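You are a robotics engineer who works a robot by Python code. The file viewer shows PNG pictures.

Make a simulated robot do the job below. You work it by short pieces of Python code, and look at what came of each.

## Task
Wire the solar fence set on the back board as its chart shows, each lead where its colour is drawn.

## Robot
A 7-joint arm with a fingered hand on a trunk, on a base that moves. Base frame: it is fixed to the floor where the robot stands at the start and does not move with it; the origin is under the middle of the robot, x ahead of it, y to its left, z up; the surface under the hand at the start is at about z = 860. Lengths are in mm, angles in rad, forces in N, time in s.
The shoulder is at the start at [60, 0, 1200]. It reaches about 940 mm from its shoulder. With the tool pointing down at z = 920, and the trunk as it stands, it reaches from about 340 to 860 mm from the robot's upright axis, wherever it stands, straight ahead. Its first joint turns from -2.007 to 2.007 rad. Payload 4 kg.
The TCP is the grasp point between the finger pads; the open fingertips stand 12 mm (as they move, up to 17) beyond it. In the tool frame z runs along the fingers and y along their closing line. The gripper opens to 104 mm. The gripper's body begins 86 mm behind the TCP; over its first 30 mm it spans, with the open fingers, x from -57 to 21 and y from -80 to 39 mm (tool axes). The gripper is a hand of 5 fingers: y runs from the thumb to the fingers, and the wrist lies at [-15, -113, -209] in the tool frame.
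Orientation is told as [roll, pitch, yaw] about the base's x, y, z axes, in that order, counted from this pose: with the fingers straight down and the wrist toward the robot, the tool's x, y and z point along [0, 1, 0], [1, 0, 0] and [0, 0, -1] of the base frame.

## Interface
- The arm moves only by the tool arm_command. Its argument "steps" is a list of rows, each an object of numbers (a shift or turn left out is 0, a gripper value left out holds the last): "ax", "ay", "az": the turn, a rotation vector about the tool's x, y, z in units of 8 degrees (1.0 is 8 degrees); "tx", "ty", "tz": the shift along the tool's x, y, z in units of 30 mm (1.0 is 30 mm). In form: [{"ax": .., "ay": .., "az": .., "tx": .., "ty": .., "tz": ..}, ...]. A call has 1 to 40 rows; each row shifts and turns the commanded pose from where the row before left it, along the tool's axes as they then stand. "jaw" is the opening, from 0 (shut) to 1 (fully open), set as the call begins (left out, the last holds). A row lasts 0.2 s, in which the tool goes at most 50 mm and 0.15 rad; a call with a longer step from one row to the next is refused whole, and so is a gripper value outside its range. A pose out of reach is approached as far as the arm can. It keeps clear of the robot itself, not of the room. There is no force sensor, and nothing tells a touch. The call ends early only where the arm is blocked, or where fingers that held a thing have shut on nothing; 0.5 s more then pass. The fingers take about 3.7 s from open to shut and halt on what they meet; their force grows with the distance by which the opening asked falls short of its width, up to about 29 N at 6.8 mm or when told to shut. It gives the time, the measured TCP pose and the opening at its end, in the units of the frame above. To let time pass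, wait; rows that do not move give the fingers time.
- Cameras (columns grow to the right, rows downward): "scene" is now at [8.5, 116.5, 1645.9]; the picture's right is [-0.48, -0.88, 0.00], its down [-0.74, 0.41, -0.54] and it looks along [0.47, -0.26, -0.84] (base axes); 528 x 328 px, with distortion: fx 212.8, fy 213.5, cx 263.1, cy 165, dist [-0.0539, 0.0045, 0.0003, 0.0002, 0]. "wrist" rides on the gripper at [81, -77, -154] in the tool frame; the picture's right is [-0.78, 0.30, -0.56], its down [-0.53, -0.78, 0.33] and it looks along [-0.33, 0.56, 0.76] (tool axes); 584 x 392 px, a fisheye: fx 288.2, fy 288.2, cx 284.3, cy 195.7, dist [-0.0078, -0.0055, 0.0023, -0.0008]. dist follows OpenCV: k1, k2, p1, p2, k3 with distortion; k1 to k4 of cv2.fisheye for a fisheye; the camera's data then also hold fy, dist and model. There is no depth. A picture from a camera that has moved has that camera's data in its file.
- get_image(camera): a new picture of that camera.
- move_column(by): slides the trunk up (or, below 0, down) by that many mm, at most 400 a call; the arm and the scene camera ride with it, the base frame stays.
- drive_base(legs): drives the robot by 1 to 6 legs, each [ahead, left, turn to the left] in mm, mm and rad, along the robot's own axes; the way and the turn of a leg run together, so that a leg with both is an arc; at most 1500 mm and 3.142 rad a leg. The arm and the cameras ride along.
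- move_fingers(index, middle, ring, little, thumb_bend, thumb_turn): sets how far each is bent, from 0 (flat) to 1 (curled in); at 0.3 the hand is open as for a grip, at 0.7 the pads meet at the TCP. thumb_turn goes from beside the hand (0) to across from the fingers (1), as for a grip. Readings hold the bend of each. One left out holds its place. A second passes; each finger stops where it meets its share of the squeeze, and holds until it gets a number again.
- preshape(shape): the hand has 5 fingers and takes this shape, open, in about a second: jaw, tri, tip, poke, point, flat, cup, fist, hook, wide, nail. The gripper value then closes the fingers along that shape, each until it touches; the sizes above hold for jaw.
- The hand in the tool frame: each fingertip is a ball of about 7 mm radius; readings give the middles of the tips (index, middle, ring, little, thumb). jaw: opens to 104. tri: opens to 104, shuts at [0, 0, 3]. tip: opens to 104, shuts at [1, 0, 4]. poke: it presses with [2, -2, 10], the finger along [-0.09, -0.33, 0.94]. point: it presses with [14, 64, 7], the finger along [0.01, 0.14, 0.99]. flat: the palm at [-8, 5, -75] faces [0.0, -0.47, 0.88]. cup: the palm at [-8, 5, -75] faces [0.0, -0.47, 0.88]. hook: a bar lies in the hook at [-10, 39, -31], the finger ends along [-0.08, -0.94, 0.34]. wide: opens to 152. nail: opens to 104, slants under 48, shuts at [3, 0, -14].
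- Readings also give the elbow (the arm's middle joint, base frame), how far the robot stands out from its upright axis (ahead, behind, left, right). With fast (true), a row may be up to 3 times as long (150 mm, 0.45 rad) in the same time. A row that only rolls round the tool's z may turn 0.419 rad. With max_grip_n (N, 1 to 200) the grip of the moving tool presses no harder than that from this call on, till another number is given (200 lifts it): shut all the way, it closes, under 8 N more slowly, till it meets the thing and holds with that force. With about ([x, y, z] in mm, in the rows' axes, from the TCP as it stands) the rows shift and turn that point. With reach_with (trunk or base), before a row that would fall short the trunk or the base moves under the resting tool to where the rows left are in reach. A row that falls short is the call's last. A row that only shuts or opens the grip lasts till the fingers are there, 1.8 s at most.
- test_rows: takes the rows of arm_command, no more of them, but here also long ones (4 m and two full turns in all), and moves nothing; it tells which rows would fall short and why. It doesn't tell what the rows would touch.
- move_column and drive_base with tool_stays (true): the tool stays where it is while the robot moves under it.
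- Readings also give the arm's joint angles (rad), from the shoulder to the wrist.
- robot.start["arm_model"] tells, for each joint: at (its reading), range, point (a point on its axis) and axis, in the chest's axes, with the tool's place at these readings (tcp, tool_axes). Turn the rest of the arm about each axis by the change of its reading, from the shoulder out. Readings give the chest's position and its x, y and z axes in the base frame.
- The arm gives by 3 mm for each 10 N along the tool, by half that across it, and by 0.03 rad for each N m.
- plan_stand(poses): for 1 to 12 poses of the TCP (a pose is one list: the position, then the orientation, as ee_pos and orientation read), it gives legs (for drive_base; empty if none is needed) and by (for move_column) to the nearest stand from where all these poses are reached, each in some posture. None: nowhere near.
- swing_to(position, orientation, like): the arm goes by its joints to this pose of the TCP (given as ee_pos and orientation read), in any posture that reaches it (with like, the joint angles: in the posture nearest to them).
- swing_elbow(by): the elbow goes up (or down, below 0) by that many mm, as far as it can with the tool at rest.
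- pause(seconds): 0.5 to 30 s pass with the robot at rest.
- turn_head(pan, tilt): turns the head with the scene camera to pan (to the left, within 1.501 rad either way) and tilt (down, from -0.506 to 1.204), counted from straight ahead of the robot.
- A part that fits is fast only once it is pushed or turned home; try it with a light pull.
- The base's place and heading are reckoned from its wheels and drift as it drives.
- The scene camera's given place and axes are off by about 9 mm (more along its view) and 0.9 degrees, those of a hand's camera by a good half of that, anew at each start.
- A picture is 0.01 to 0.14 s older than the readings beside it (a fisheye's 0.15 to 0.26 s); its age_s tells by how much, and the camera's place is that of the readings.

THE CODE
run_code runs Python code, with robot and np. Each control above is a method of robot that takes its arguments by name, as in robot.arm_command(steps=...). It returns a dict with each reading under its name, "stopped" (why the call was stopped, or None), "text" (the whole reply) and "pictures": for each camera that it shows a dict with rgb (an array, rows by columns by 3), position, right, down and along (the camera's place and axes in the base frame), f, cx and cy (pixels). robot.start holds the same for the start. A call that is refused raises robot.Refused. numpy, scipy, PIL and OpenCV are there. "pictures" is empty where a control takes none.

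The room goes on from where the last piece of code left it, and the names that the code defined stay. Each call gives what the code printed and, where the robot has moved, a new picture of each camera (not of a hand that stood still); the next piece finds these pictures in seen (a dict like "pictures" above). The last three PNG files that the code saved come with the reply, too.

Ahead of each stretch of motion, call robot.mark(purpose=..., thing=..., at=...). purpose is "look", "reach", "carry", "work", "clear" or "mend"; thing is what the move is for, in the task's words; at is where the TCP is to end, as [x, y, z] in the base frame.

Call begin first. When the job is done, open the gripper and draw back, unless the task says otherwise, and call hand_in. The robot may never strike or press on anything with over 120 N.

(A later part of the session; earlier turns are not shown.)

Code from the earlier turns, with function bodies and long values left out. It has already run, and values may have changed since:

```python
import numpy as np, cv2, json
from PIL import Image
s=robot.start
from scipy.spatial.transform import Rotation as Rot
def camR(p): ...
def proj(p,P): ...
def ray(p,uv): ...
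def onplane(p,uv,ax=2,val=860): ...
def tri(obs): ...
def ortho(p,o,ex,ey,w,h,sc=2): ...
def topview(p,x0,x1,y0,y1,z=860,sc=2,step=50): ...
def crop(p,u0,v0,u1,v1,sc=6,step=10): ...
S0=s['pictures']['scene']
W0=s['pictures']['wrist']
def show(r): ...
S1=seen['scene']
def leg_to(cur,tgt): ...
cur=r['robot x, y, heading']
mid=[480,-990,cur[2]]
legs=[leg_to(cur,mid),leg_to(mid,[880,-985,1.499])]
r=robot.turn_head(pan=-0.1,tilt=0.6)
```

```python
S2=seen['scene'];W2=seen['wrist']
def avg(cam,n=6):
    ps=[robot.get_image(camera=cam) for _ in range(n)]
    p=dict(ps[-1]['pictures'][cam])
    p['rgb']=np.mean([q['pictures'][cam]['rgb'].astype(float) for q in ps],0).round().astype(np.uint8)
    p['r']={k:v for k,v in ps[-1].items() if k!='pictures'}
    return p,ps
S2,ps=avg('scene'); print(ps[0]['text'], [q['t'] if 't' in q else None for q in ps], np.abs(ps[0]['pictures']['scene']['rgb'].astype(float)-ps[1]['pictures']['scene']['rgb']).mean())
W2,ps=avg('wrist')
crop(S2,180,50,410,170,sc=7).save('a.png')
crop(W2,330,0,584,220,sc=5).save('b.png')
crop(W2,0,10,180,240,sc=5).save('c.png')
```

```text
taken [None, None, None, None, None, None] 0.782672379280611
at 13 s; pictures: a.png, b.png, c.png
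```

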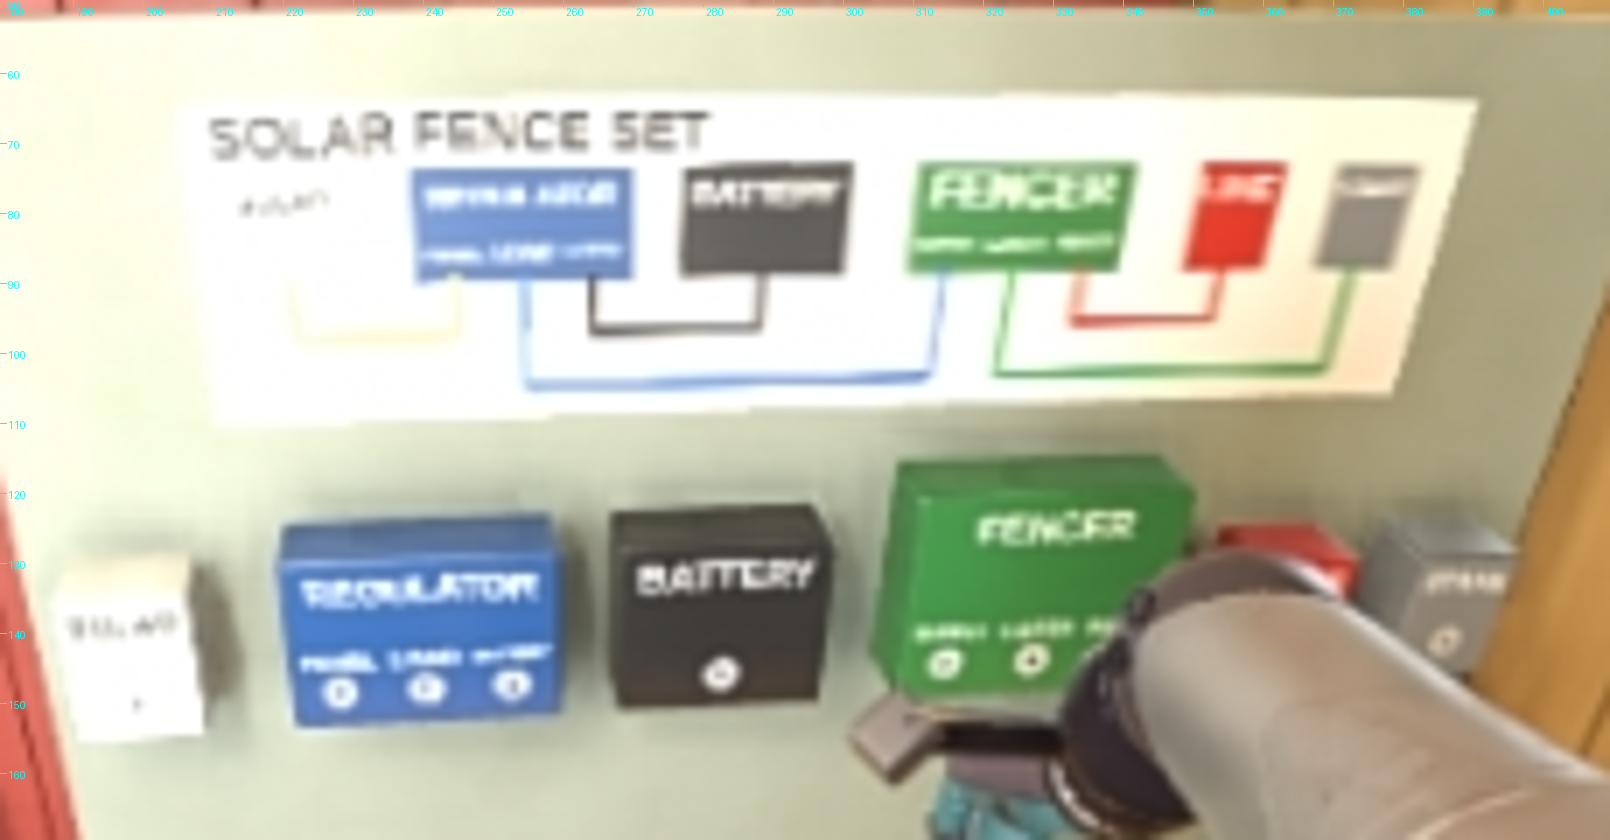

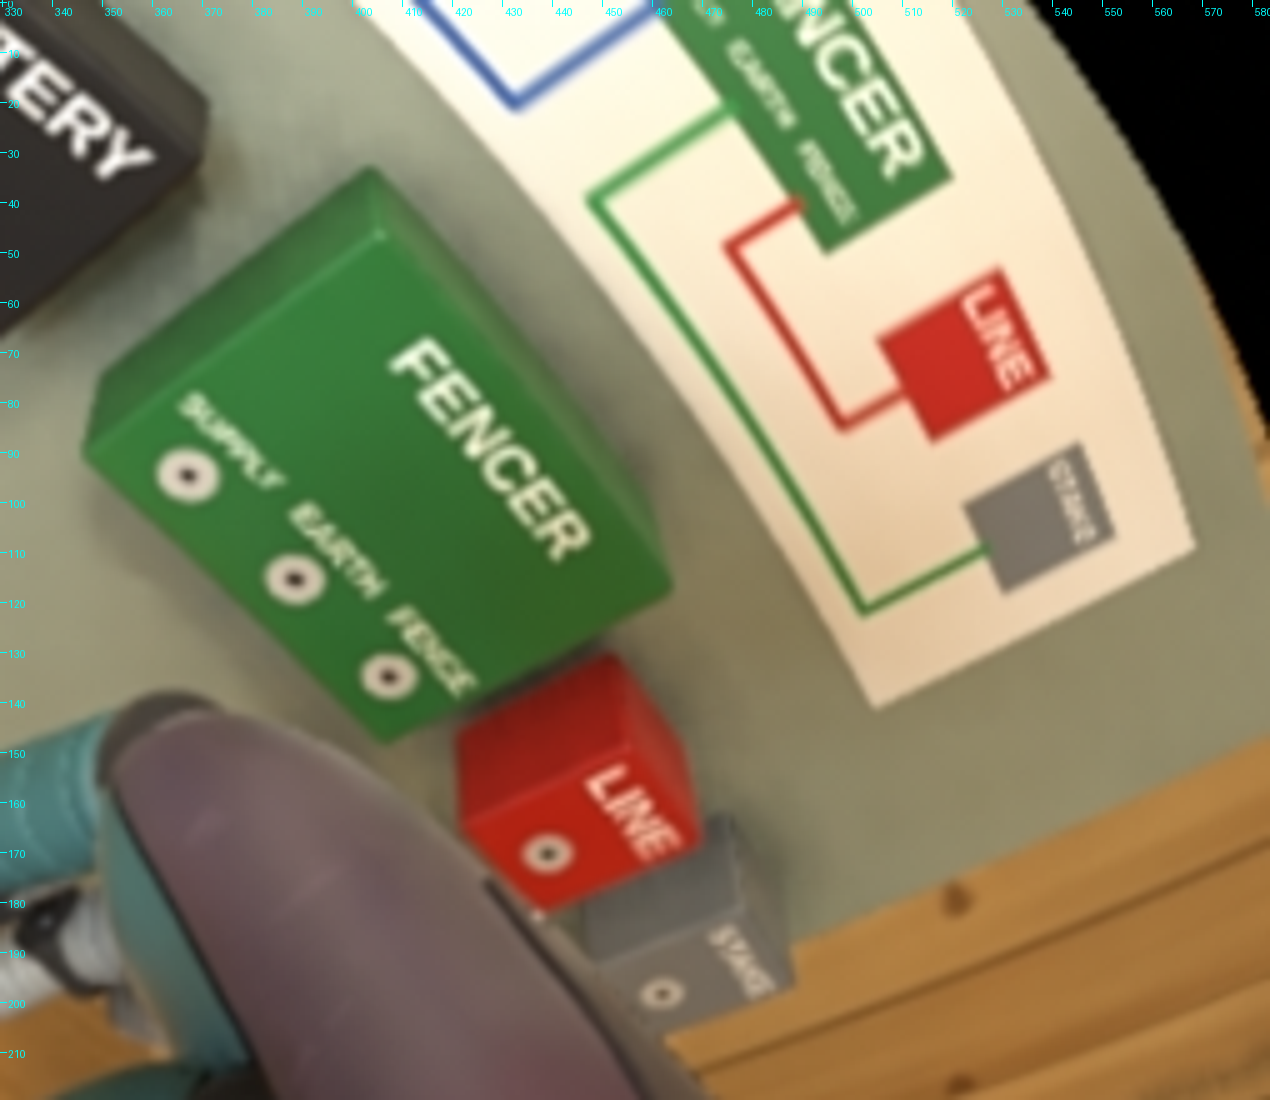

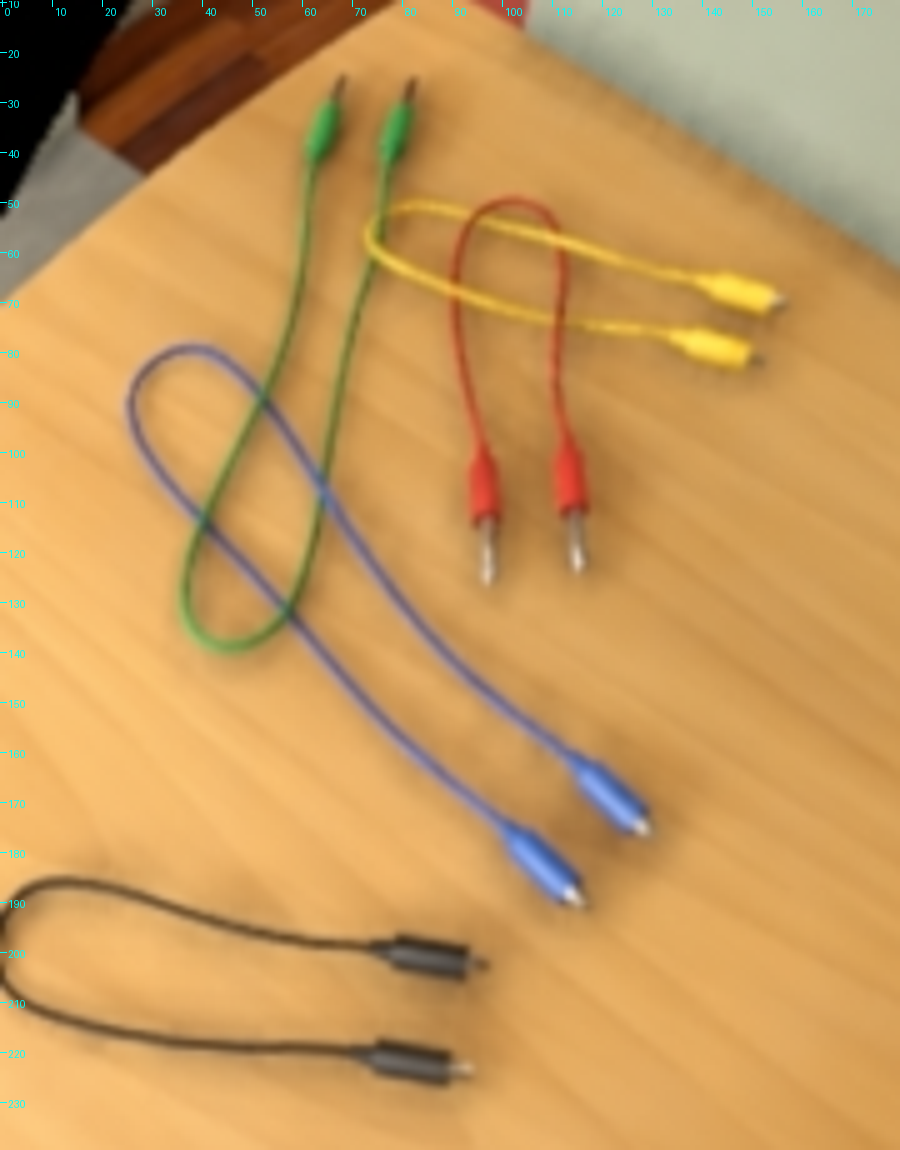

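```python
def cs(u,v): return np.array([180+u/7-.5,50+v/7-.5])
def cw(u,v): return np.array([330+u/5-.5,v/5-.5])
for nm,a,b in [('supply',cs(944,663),cw(188,475)),('earth',cs(1031,660),cw(295,579)),('stake',cs(1444,641),cw(662,993)),('batt',cs(720,674),(303.5,39.5)),
  ('fencer TL front',cs(918,495),cw(380,235)),('fencer TL back',cs(898,462),cw(370,166)),('fencer TR front',cs(1196,488),cw(674,590)),
  ('chart BR',cs(1392,395),cw(876,708)),('chart TR',cs(1478,100),cw(1196,547)),('green corner',cs(997,373),cw(594,199)),('green corner2',cs(1327,368),cw(864,611))]:
    print(nm,tri([(S2,a),(W2,np.array(b))]))
topview(S2,300,1700,-750,200,sc=1.0,step=100).save('a.png')
topview(W2,300,1700,-750,200,sc=1.0,step=100).save('b.png')
crop(S0,190,10,290,100,sc=10).save('c.png')
```

```text
supply (array([1201.28976719,   44.8843654 , 1107.58870794]), [array([-1.3, -0.3]), array([1.5, 2.6])])
earth (array([1293.06368181,   66.61836092, 1091.77635338]), [array([-0.6, -0.7]), array([-0.1,  2. ])])
stake (array([1607.48459793,  -27.57052386, 1129.01902302]), [array([-0.1, -0.5]), array([-0.6,  0.9])])
batt (array([ 975.01460348, -109.84859684, 1198.99589496]), [array([-0.4,  0.9]), array([ 2.6, -1.1])])
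fencer TL front (array([1137.50074388,   -9.71292469, 1275.30273157]), [array([-1.2, -0. ]), array([2.1, 2.2])])
fencer TL back (array([1129.33010606,   22.14883033, 1286.45368185]), [array([-1.9,  0.3]), array([3.8, 3.1])])
fencer TR front (array([1353.08346563,  -14.11160113, 1271.63924744]), [array([-0.8, -0.8]), array([-0. ,  2.5])])
chart BR (array([1530.48596301,   28.87648404, 1319.33818612]), [array([-1. , -1.1]), array([-0.4,  2.8])])
chart TR (array([1514.93230554,   11.69590152, 1529.81061865]), [array([-1.5, -1. ]), array([0.2, 3.4])])
green corner (array([1200.5947256 ,   32.07689325, 1346.53157089]), [array([-1.8, -0.2]), array([2.5, 3.7])])
green corner2 (array([1473.15225504,   37.98604092, 1339.53079941]), [array([-1.2, -1. ]), array([-0.1,  3.2])])
at 13 s; pictures: a.png, b.png, c.png
```

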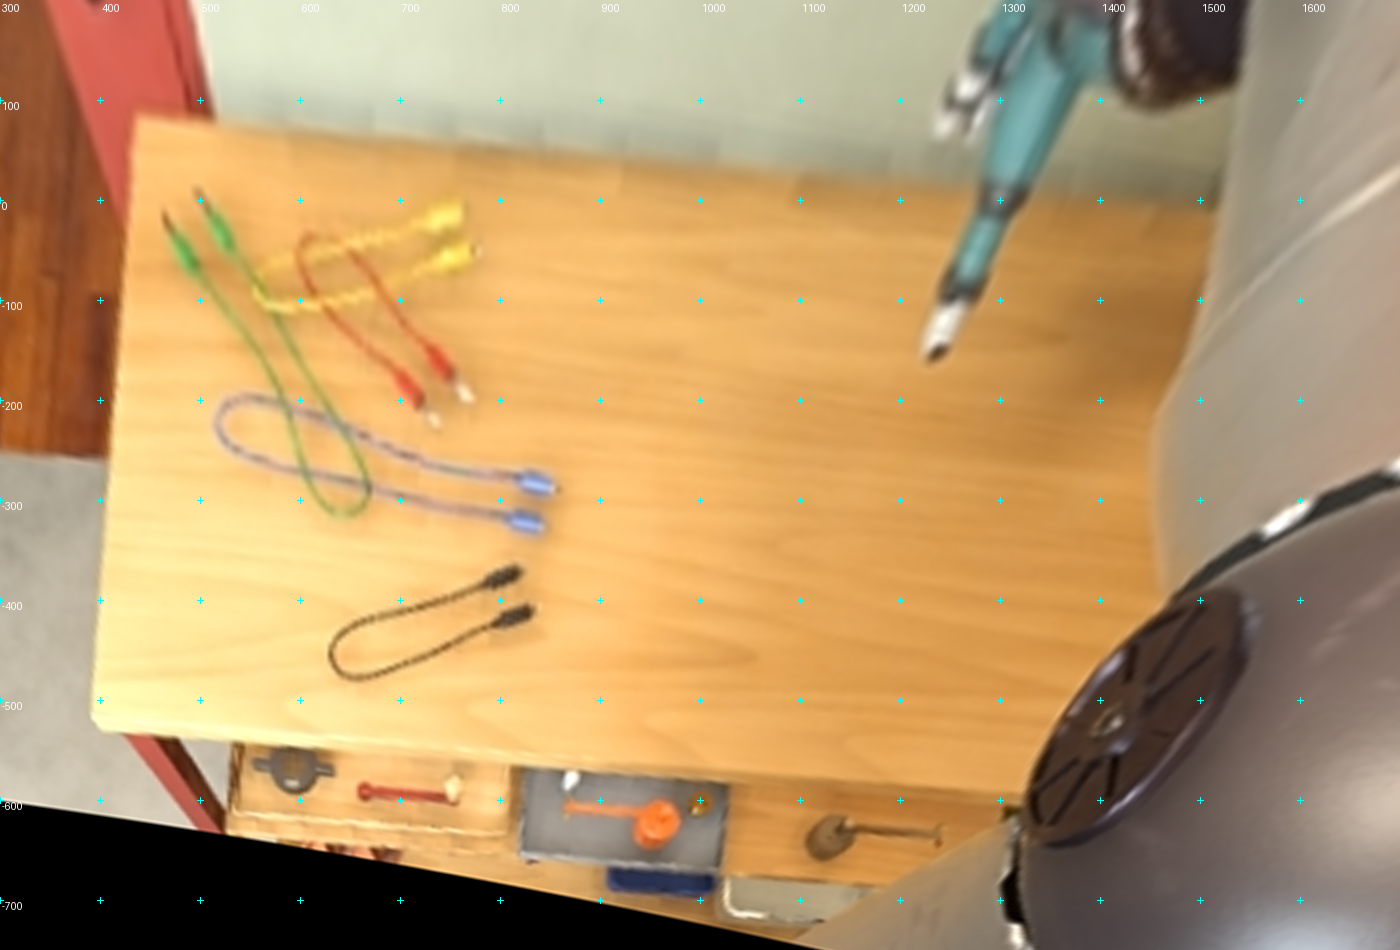

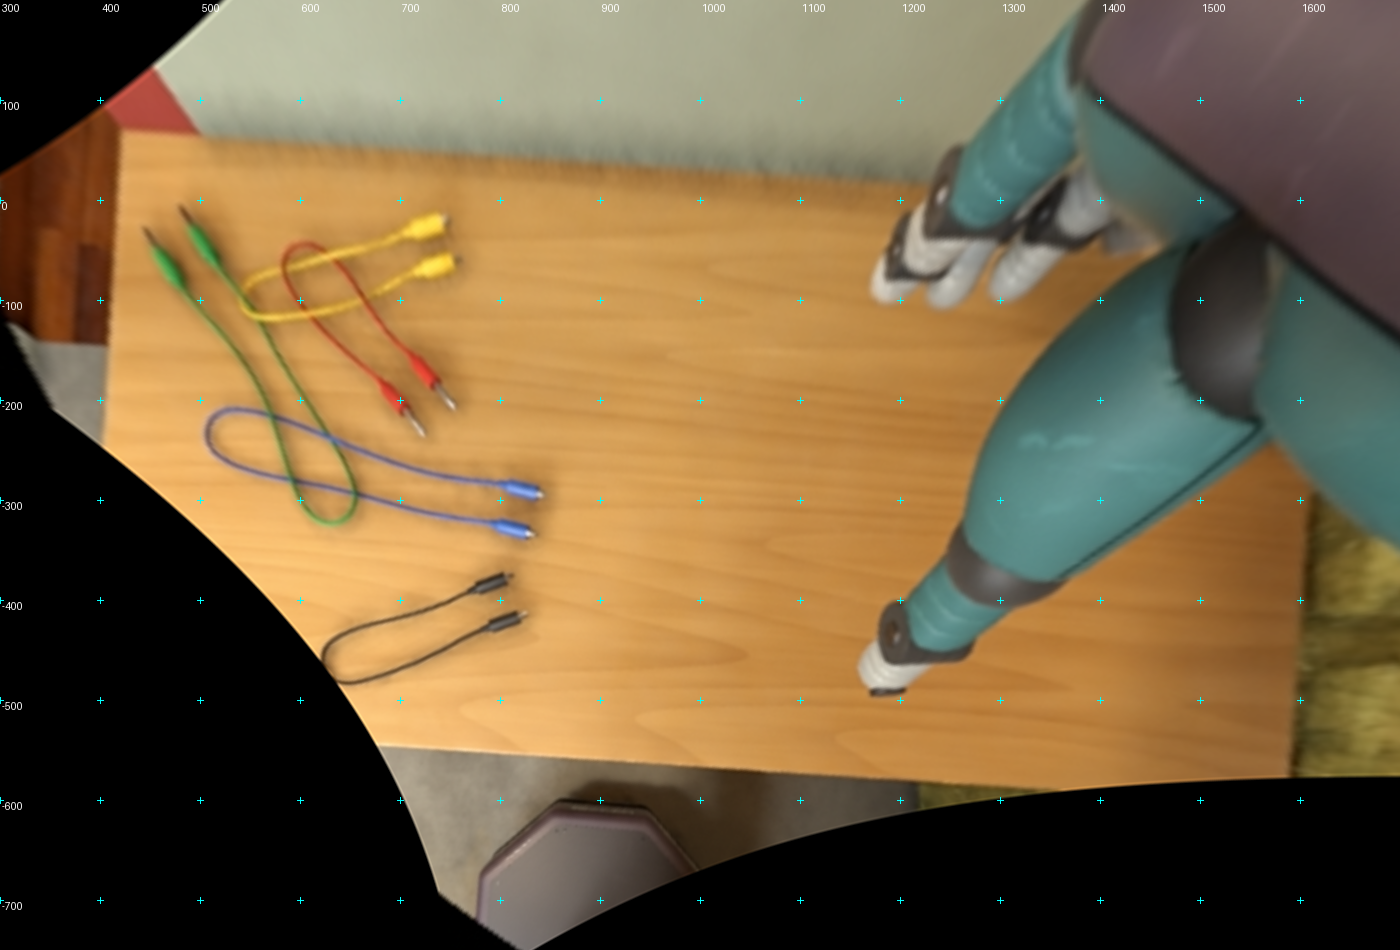

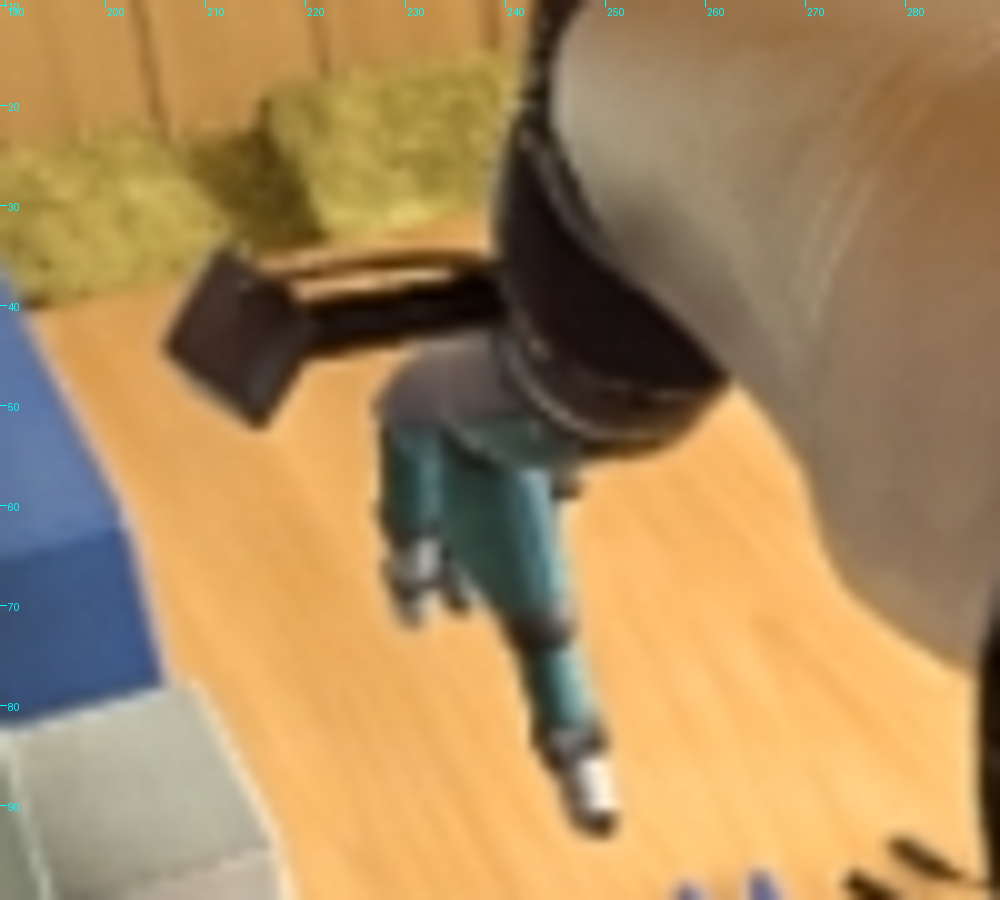

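```python
from scipy.optimize import least_squares
np.set_printoptions(precision=3,suppress=True,linewidth=160)
R0=np.array([[0,1,0],[1,0,0],[0,0,-1.]]).T
def o2R(o): return Rot.from_euler('xyz',o).as_matrix()@R0
def R2o(R): return Rot.from_matrix(R@R0.T).as_euler('xyz')
am=s['arm_model']; q_at=np.array(am['at']); jr=np.array(am['range']); jp=np.array(am['point']); ja=np.array(am['axis']); ja/=np.linalg.norm(ja,axis=1)[:,None]
def rv(v): return Rot.from_rotvec(v).as_matrix()
def fk(q):
    R=np.eye(3);t=np.zeros(3);pts=[];axs=[]
    for i in range(7):
        pts.append(R@jp[i]+t);axs.append(R@ja[i])
        Ri=cv2.Rodrigues(ja[i]*(q[i]-q_at[i]))[0]; t=t+R@(jp[i]-Ri@jp[i]); R=R@Ri
    return R@np.array(am['tcp'])+t, R@np.array(am['tool_axes']).T, np.array(pts),np.array(axs)
def chest(r): return np.array(r['chest position']),np.array(r['chest axes']).T
cp,cR=chest(r); p,R,pts,_=fk(r['joint angles']); print(cp+cR@p,r['ee_pos'],R2o(cR@R),r['orientation'])
def Rz(a): return rv([0,0,a])
def gripR(yaw_deg,tilt_deg,roll_deg=0):
    a=np.radians(tilt_deg);y=np.radians(yaw_deg)
    d=np.array([np.cos(y),np.sin(y),0]);Z=np.array([0,0,1.])
    x=np.cos(a)*d+np.sin(a)*Z; z=np.sin(a)*d-np.cos(a)*Z
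    return rv(d*np.radians(roll_deg))@np.array([x,np.cross(z,x),z]).T
def ik(P,R,cp,cR,q0,wq=3):
    Pc=cR.T@(np.array(P)-cp);Rc=cR.T@R
    def f(q):
        p,Rr,pts,_=fk(q)
        return np.r_[p-Pc,300*Rot.from_matrix(Rr@Rc.T).as_rotvec(),wq*(q-q0)*.3]
    so=least_squares(f,np.clip(q0,jr[:,0]+.01,jr[:,1]-.01),bounds=(jr[:,0],jr[:,1]))
    return so.x,np.linalg.norm(so.fun[:6])
# camera in the tool frame
def cam_in_tool(p,r):
    R=o2R(r['orientation']); return R.T@(p['position']-r['ee_pos']),R.T@camR(p)
print(cam_in_tool(W2,r)); print(cam_in_tool(W0,s))
r2=r
for base in [(800,-845),(900,-850)]:
  cp_=np.array([base[0],base[1],1250]);cR_=Rz(1.5)
  q=np.array(r['joint angles'])
  for nm,P,R in [('mid',[850,-420,1000],gripR(90,15)),('pick',[808,-420,870],gripR(20,30)),('ins',[975,-55,1150],gripR(86,30)),('ins2',[830,-45,1150],gripR(86,30)),('mid',[850,-300,1000],gripR(180,30)),('pick2',[880,-260,870],gripR(265,30))]:
    q,e=ik(P,R,cp_,cR_,q); print(base,nm,q,round(e,1))
topview(W2,420,880,-360,20,z=862,sc=3).save('a.png')
topview(W0,420,880,-360,20,z=862,sc=3).save('b.png')
```

```text
[ 998.733 -452.968 1246.423] [998.6, -452.7, 1246.2] [-0.     0.001  1.486] [0.0, 0.002, 1.485]
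(array([  81.889,  -76.307, -154.848]), array([[-0.776, -0.535, -0.335],
       [ 0.296, -0.777,  0.556],
       [-0.557,  0.332,  0.761]]))
(array([  82.054,  -76.909, -154.365]), array([[-0.776, -0.535, -0.335],
       [ 0.295, -0.776,  0.557],
       [-0.558,  0.333,  0.76 ]]))
(800, -845) mid [-1.25   1.129 -1.113  2.225  0.811  0.361  1.292] 0.0
(800, -845) pick [-1.127  1.671 -1.057  1.545  0.824  1.287  2.778] 0.0
(800, -845) ins [-0.418  1.263 -1.191  0.914  0.542  0.836  1.575] 0.0
(800, -845) ins2 [-0.608  1.317 -1.256  0.81   0.498  1.029  1.804] 0.0
(800, -845) mid [-0.288  1.04  -0.799  1.876 -1.172 -1.185  1.567] 0.0
(800, -845) pick2 [ 0.129  1.817 -1.048  0.23  -1.549 -1.87   1.411] 0.0
(900, -850) mid [-1.493  1.179 -1.132  2.094  0.607  0.608  1.703] 0.0
(900, -850) pick [-1.203  1.636 -1.017  1.366  0.784  1.445  2.995] 0.0
(900, -850) ins [-0.56   1.27  -1.184  0.88   0.441  0.94   1.755] 0.0
(900, -850) ins2 [-0.644  1.355 -1.218  0.583  0.412  1.223  1.99 ] 0.0
(900, -850) mid [-0.907  1.781 -1.471  1.957  2.602  1.67  -0.917] 0.0
(900, -850) pick2 [-0.176  1.931 -1.728  0.498  2.388  1.966 -1.665] 0.0
at 13 s; pictures: a.png, b.png
```

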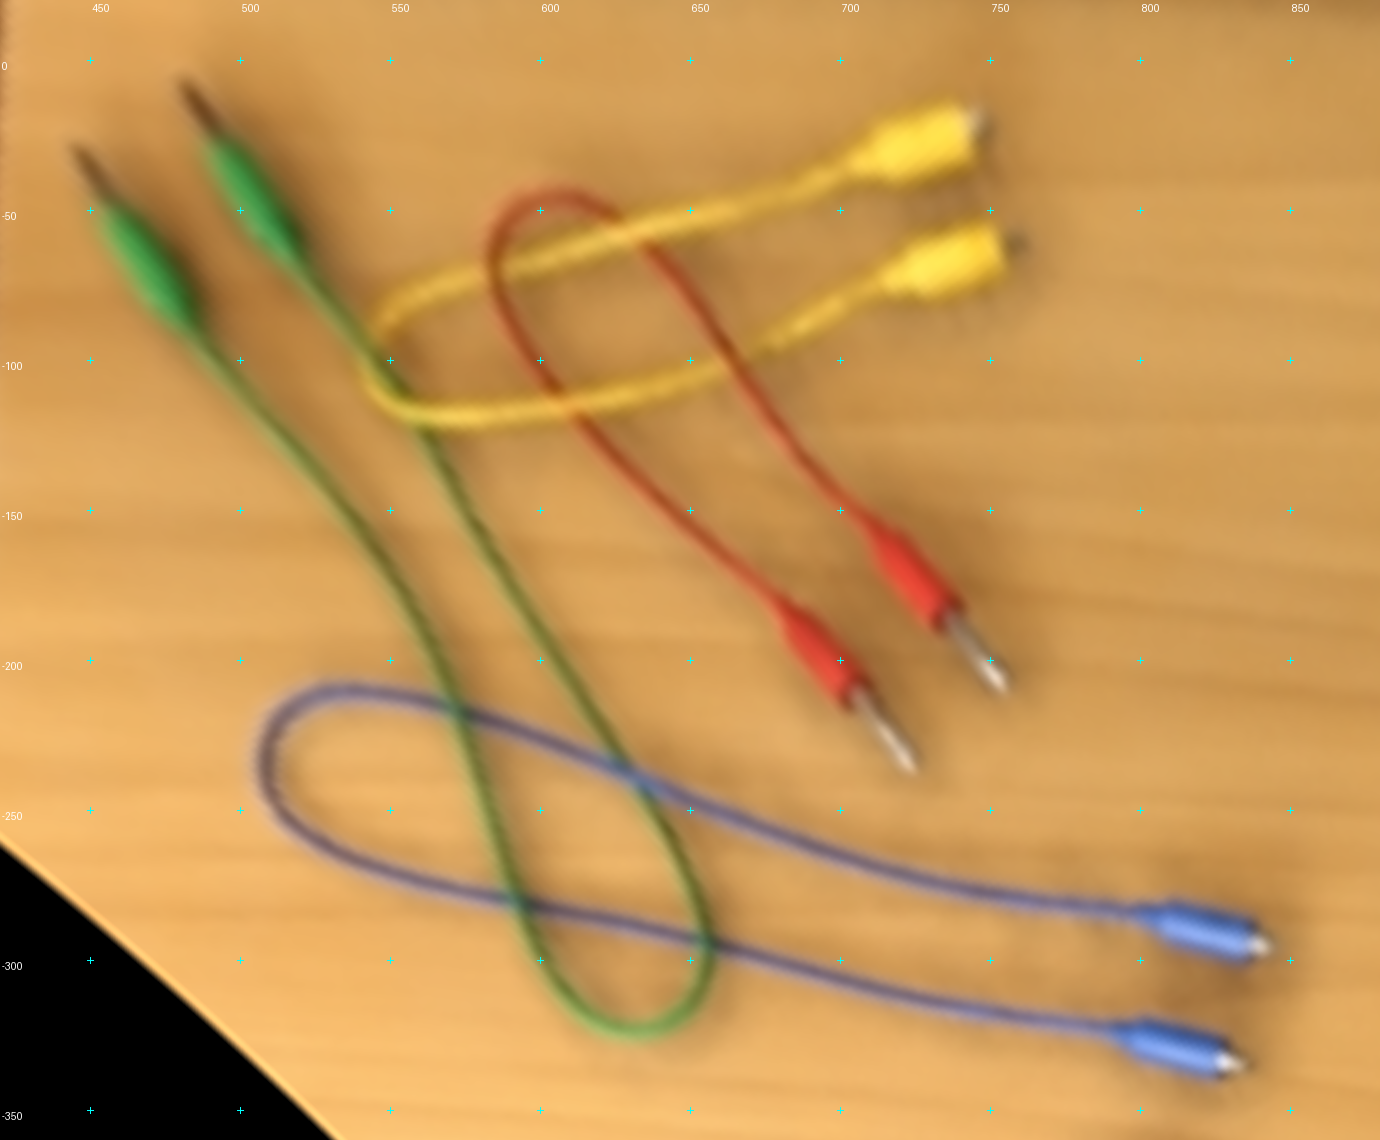

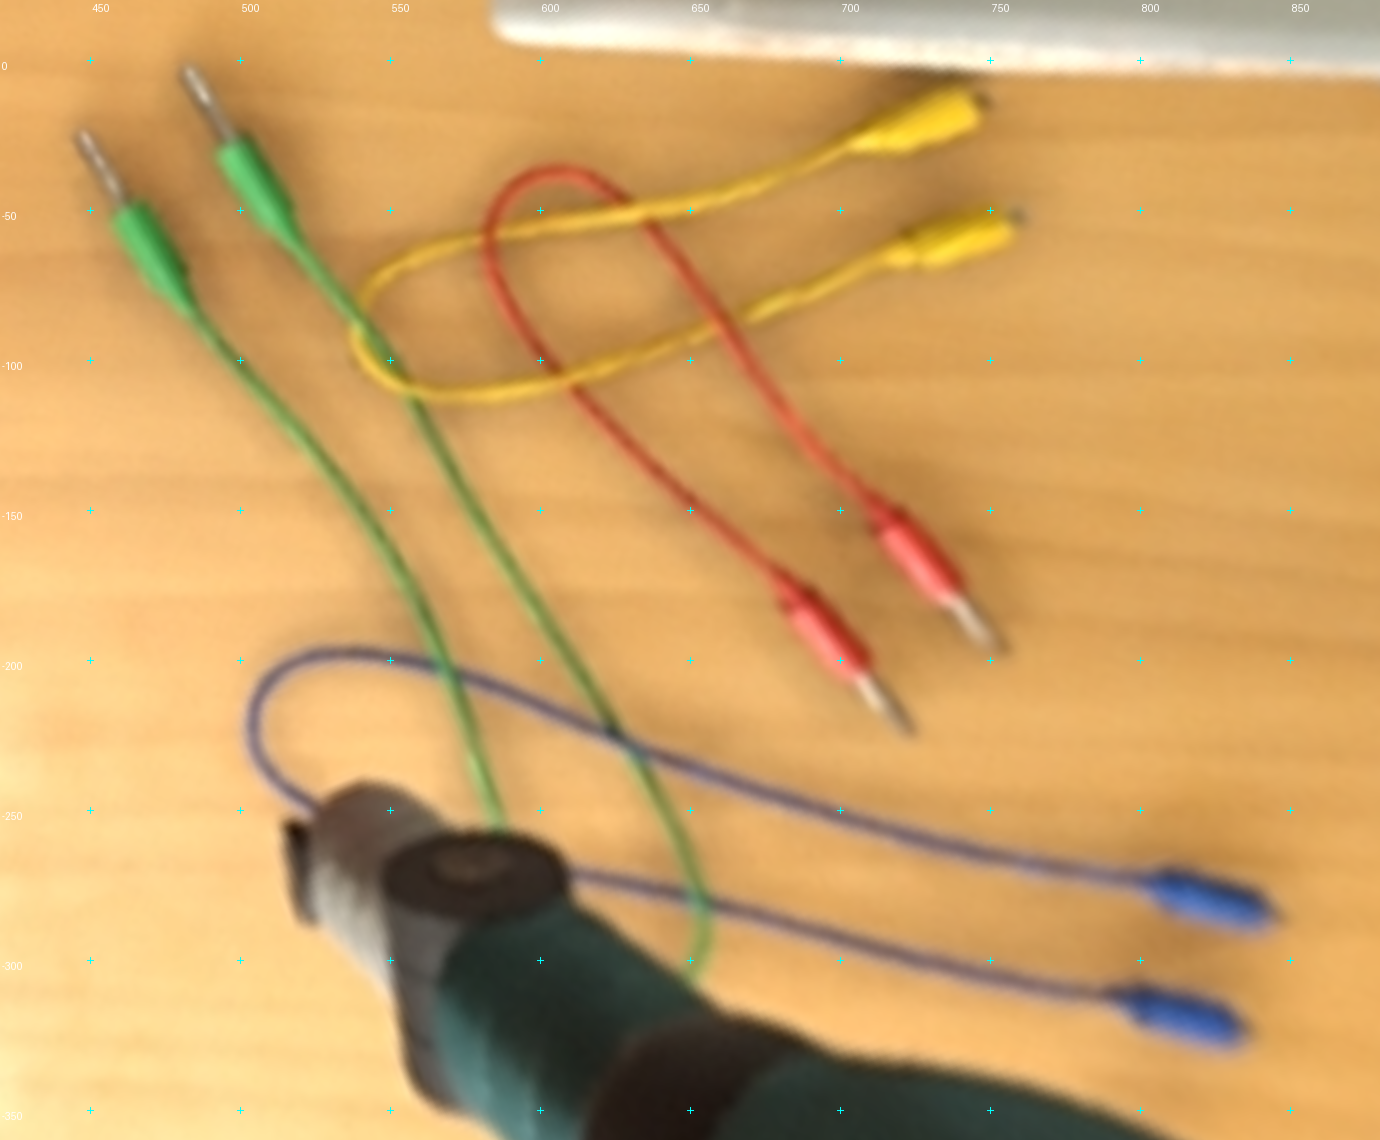

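```python
robot.mark(purpose="reach",thing="black lead's first plug",at=[808,-420,872])
r=robot.drive_base(legs=[leg_to(r['robot x, y, heading'],[790,-860,1.502])]); show(r)
views={}
def snap(name,r,cams=('wrist',),n=4):
    for c in cams:
        p,_=avg(c,n); p['r']={k:v for k,v in r.items() if k!='pictures'}; views[name+('' if c=='wrist' else 's')]=p
    return views.get(name)
snap('a0',r,('wrist','scene'))
r=robot.preshape(shape='tip'); print(r['text'])
snap('a1',r,('wrist','scene'))
crop(views['a1'],200,100,440,360,sc=4,step=20).save('a.png')
```

```text
stopped None
t 14.7
ee_pos [908.4, -325.6, 1244.9]
orientation [-0.002, 0.004, 1.5]
finger_gap 103.7
joint angles [0.159, 0.122, -0.106, 1.714, 0.265, 0.696, -0.412]
elbow [801.0, -757.7, 1549.3]
trunk travel left (down, up) [-780.0, 210.0]
robot x, y, heading [790.4, -860.9, 1.499]
t: 15.6
ee_pos: [908.6, -326.0, 1245.3]
orientation: [-0.002, 0.002, 1.5]
finger_gap: 97.8
shape: tip
bend: [0.31, 0.92, 0.92, 0.92, 0.3, 0.97]
fingertips: [[-0.6, 58.2, 1.9], [-9.8, -3.4, -44.7], [-24.7, -7.2, -50.3], [-37.2, -9.4, -56.8], [-0.5, -59.2, 2.5]]
joint angles: [0.159, 0.12, -0.106, 1.714, 0.265, 0.695, -0.412]
elbow: [804.1, -758.2, 1546.5]
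trunk travel left (down, up): [-780.0, 210.0]
robot x, y, heading: [790.2, -860.6, 1.499]
stands out: [609.0, 276.0, 276.0, 276.0]
chest position: [787.6, -859.8, 1199.2]
chest axes: [[0.0711, 0.9975, -0.001], [-0.9975, 0.0711, -0.0004], [-0.0003, 0.001, 1.0]]
head pan, tilt: [-0.101, 0.599]
at 16 s; pictures: scene, wrist, a.png
```

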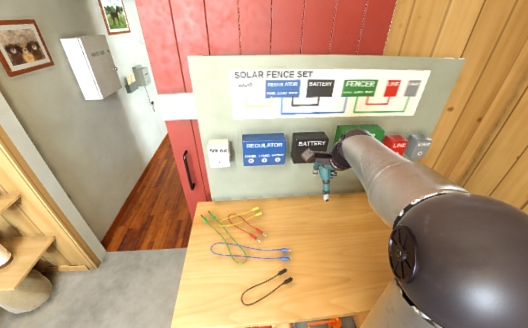

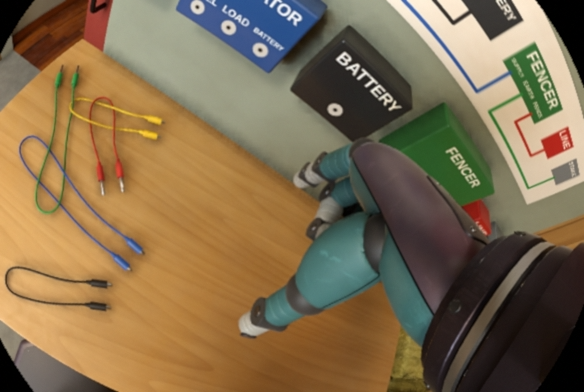

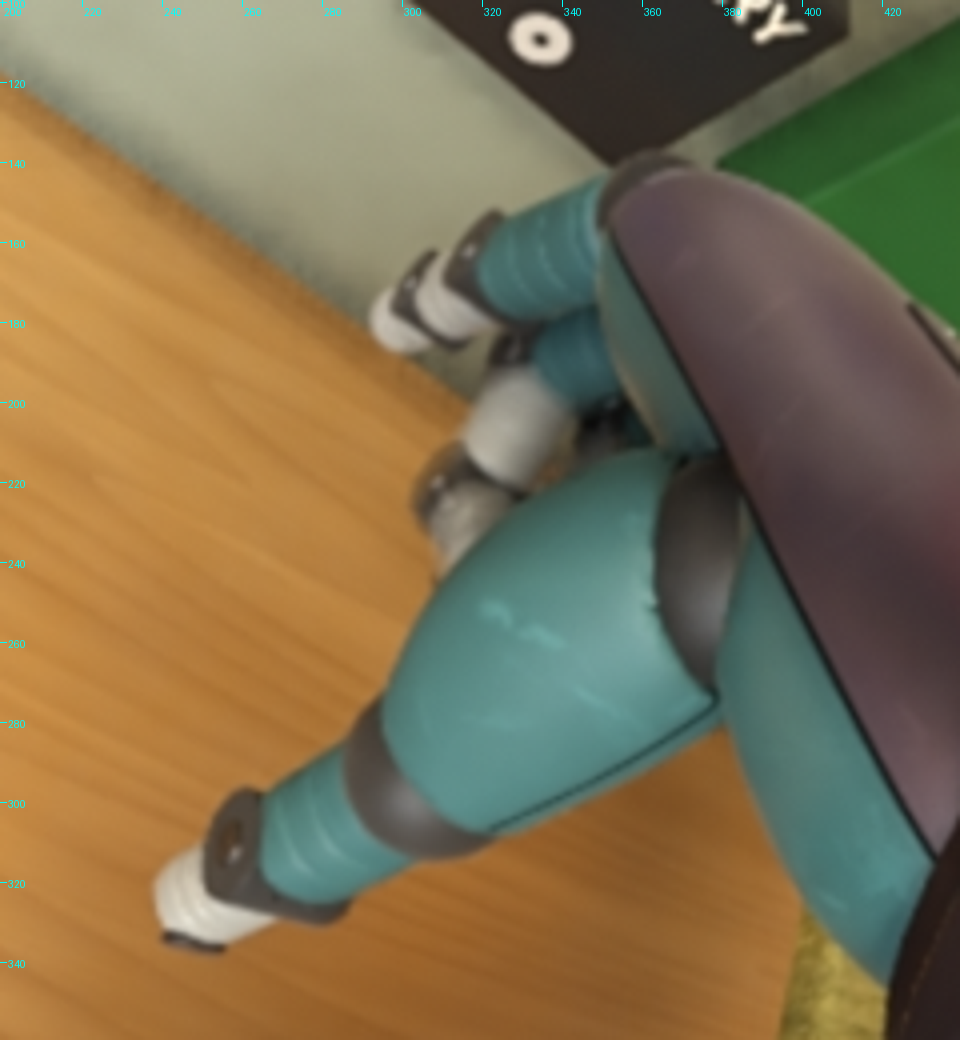

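```python
from scipy.interpolate import CubicSpline, PchipInterpolator
from scipy.spatial.transform import RotationSpline, Slerp
last=r
def pose(r=None):
    r=r or last; return np.array(r['ee_pos'],float),o2R(r['orientation'])
def rows_from(P0,R0_,poses):
    rows=[];P,R=P0,R0_
    for P1,R1 in poses:
        t=R.T@(P1-P)/30; a=Rot.from_matrix(R.T@R1).as_rotvec()/np.radians(8)
        rows.append(dict(tx=float(t[0]),ty=float(t[1]),tz=float(t[2]),ax=float(a[0]),ay=float(a[1]),az=float(a[2]))); P,R=P1,R1
    return rows
def path(P0,R0_,wps,v=40,w=0.13,ease=True,nmin=1):
    Ps=np.array([P0]+[np.array(a,float) for a,_ in wps]); Rs=Rot.from_matrix(np.array([R0_]+[b for _,b in wps]))
    c=[0]
    for i in range(1,len(Ps)): c.append(c[-1]+max(np.linalg.norm(Ps[i]-Ps[i-1])/v,(Rs[i]*Rs[i-1].inv()).magnitude()/w,1e-3))
    c=np.array(c); fP=PchipInterpolator(c,Ps); fR=Slerp(c,Rs)
    u=np.linspace(0,c[-1],400); u[-1]=c[-1]; PP=fP(u); RR=fR(u)
    ds=np.maximum(np.linalg.norm(np.diff(PP,axis=0),axis=1)/v,(RR[1:]*RR[:-1].inv()).magnitude()/w)+1e-9
    S=np.r_[0,np.cumsum(ds)]
    n=nmin
    while True:
        k=np.arange(n); wt=np.minimum(1,np.minimum(k+1,n-k)/2.5) if ease else np.ones(n)
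        if wt.sum()>=S[-1]-1e-6: break
        n+=1
    uu=np.clip(np.interp(np.cumsum(wt)/wt.sum()*S[-1],S,u),0,c[-1])
    return [(fP(x),fR(x).as_matrix()) for x in uu]
cmd=list(pose())
log=[]
def go(wps,v=40,w=0.13,jaw=None,test=False,ease=True,nmin=1,quiet=False,**kw):
    global last,cmd
    ps=path(cmd[0],cmd[1],wps,v,w,ease,nmin); rows=rows_from(cmd[0],cmd[1],ps)
    if test:
        t=robot.test_rows(steps=rows[:40]); print(len(rows),t['text']); return t
    if jaw is not None: kw['jaw']=jaw
    for i in range(0,len(rows),40):
        r=robot.arm_command(steps=rows[i:i+40],**kw); last=r
        if r['stopped']: break
    P,R=pose(r); cmd=[ps[-1][0],ps[-1][1]]
    e=P-cmd[0]; er=Rot.from_matrix(R@cmd[1].T).as_rotvec()
    log.append((cmd[0].copy(),cmd[1].copy(),{k:v for k,v in r.items() if k!='pictures'}))
    if not quiet: print(len(rows),'rows; stopped',r['stopped'],'t',r['t'],'pos',P,'err',e.round(1),er.round(3),'gap',r['finger_gap'],'tips',r['fingertips'][0],r['fingertips'][4],'q',r['joint angles'],'elbow',r['elbow'],'trunk',r['trunk travel left (down, up)'][1])
    if r['stopped'] or np.linalg.norm(e)>15: print(r['text']); cmd=[P,R]
    return r
A1=views['a1']
topview(A1,600,880,-500,-330,z=867,sc=5,step=20).save('a.png')
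go([([880,-350,1110],gripR(100,17)),([808,-420,940],gripR(20,35)),([808,-420,872],gripR(20,35))],test=True);
```

```text
25 every row is in reach
fingertips at the last pose, as now bent (base frame): [[828.0, -475.0, 872.0], [774.0, -430.0, 907.0], [756.0, -432.0, 904.0], [743.0, -435.0, 904.0], [788.0, -364.0, 872.0]]
at 18 s; pictures: scene, wrist, a.png
```

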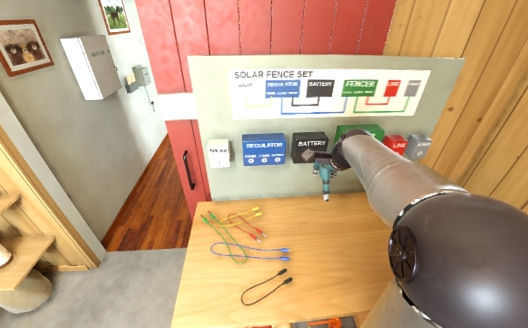

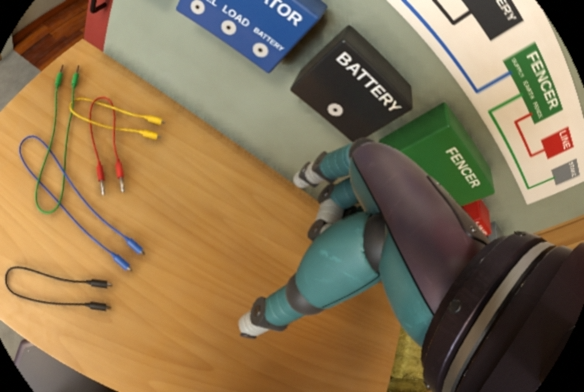

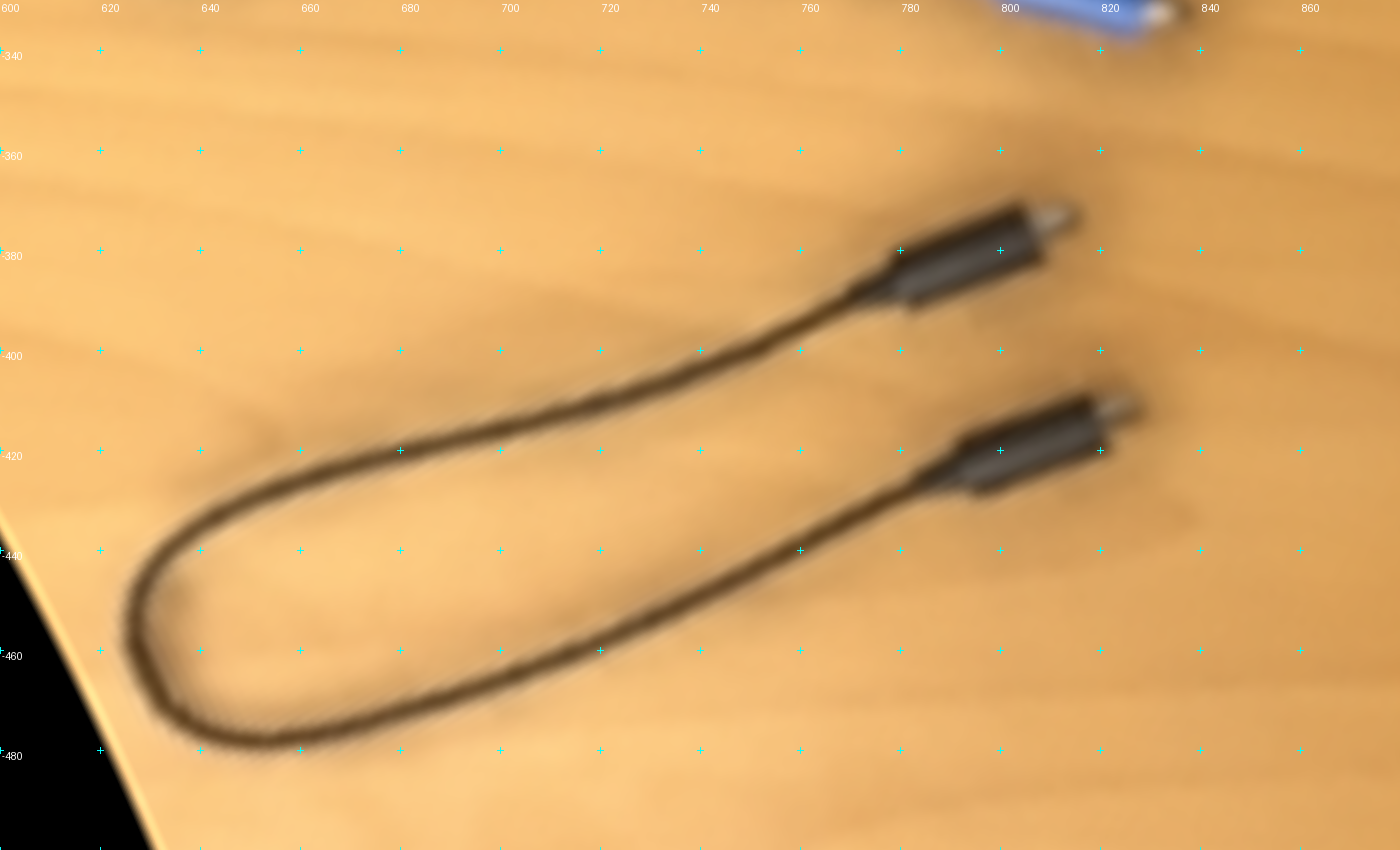

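```python
robot.mark(purpose="reach",thing="black lead's first plug",at=[793,-381,872])
r=go([([850,-335,1110],gripR(105,17))],jaw=0.3); snap('a2',r,('wrist','scene'))
r=go([([790,-380,960],gripR(21,35))]); snap('a3',r,('wrist','scene'))
Image.fromarray(views['a2']['rgb']).resize((1168,784),Image.BICUBIC).save('a.png')
Image.fromarray(views['a3']['rgb']).resize((1168,784),Image.BICUBIC).save('b.png')
```

```text
12 rows; stopped None t 21.4 pos [ 848.9 -335.1 1109.5] err [-1.1 -0.1 -0.5] [ 0.     0.003 -0.003] gap 30.1 tips [0.2, 22.3, 3.9] [-0.6, -23.8, 2.8] q [-0.513, 0.307, -0.403, 1.998, -0.846, 0.637, 2.133] elbow [748.0, -708.6, 1531.5] trunk 210.0
14 rows; stopped None t 24.8 pos [ 788.2 -380.5  960.1] err [-1.8 -0.5  0.1] [-0.002  0.005  0.003] gap 30.1 tips [0.2, 22.3, 3.9] [-0.6, -23.8, 2.8] q [-0.988, 1.223, -0.918, 1.511, 0.253, 1.342, 3.009] elbow [532.7, -600.5, 1316.8] trunk 210.0
at 25 s; pictures: scene, wrist, a.png, b.png
```

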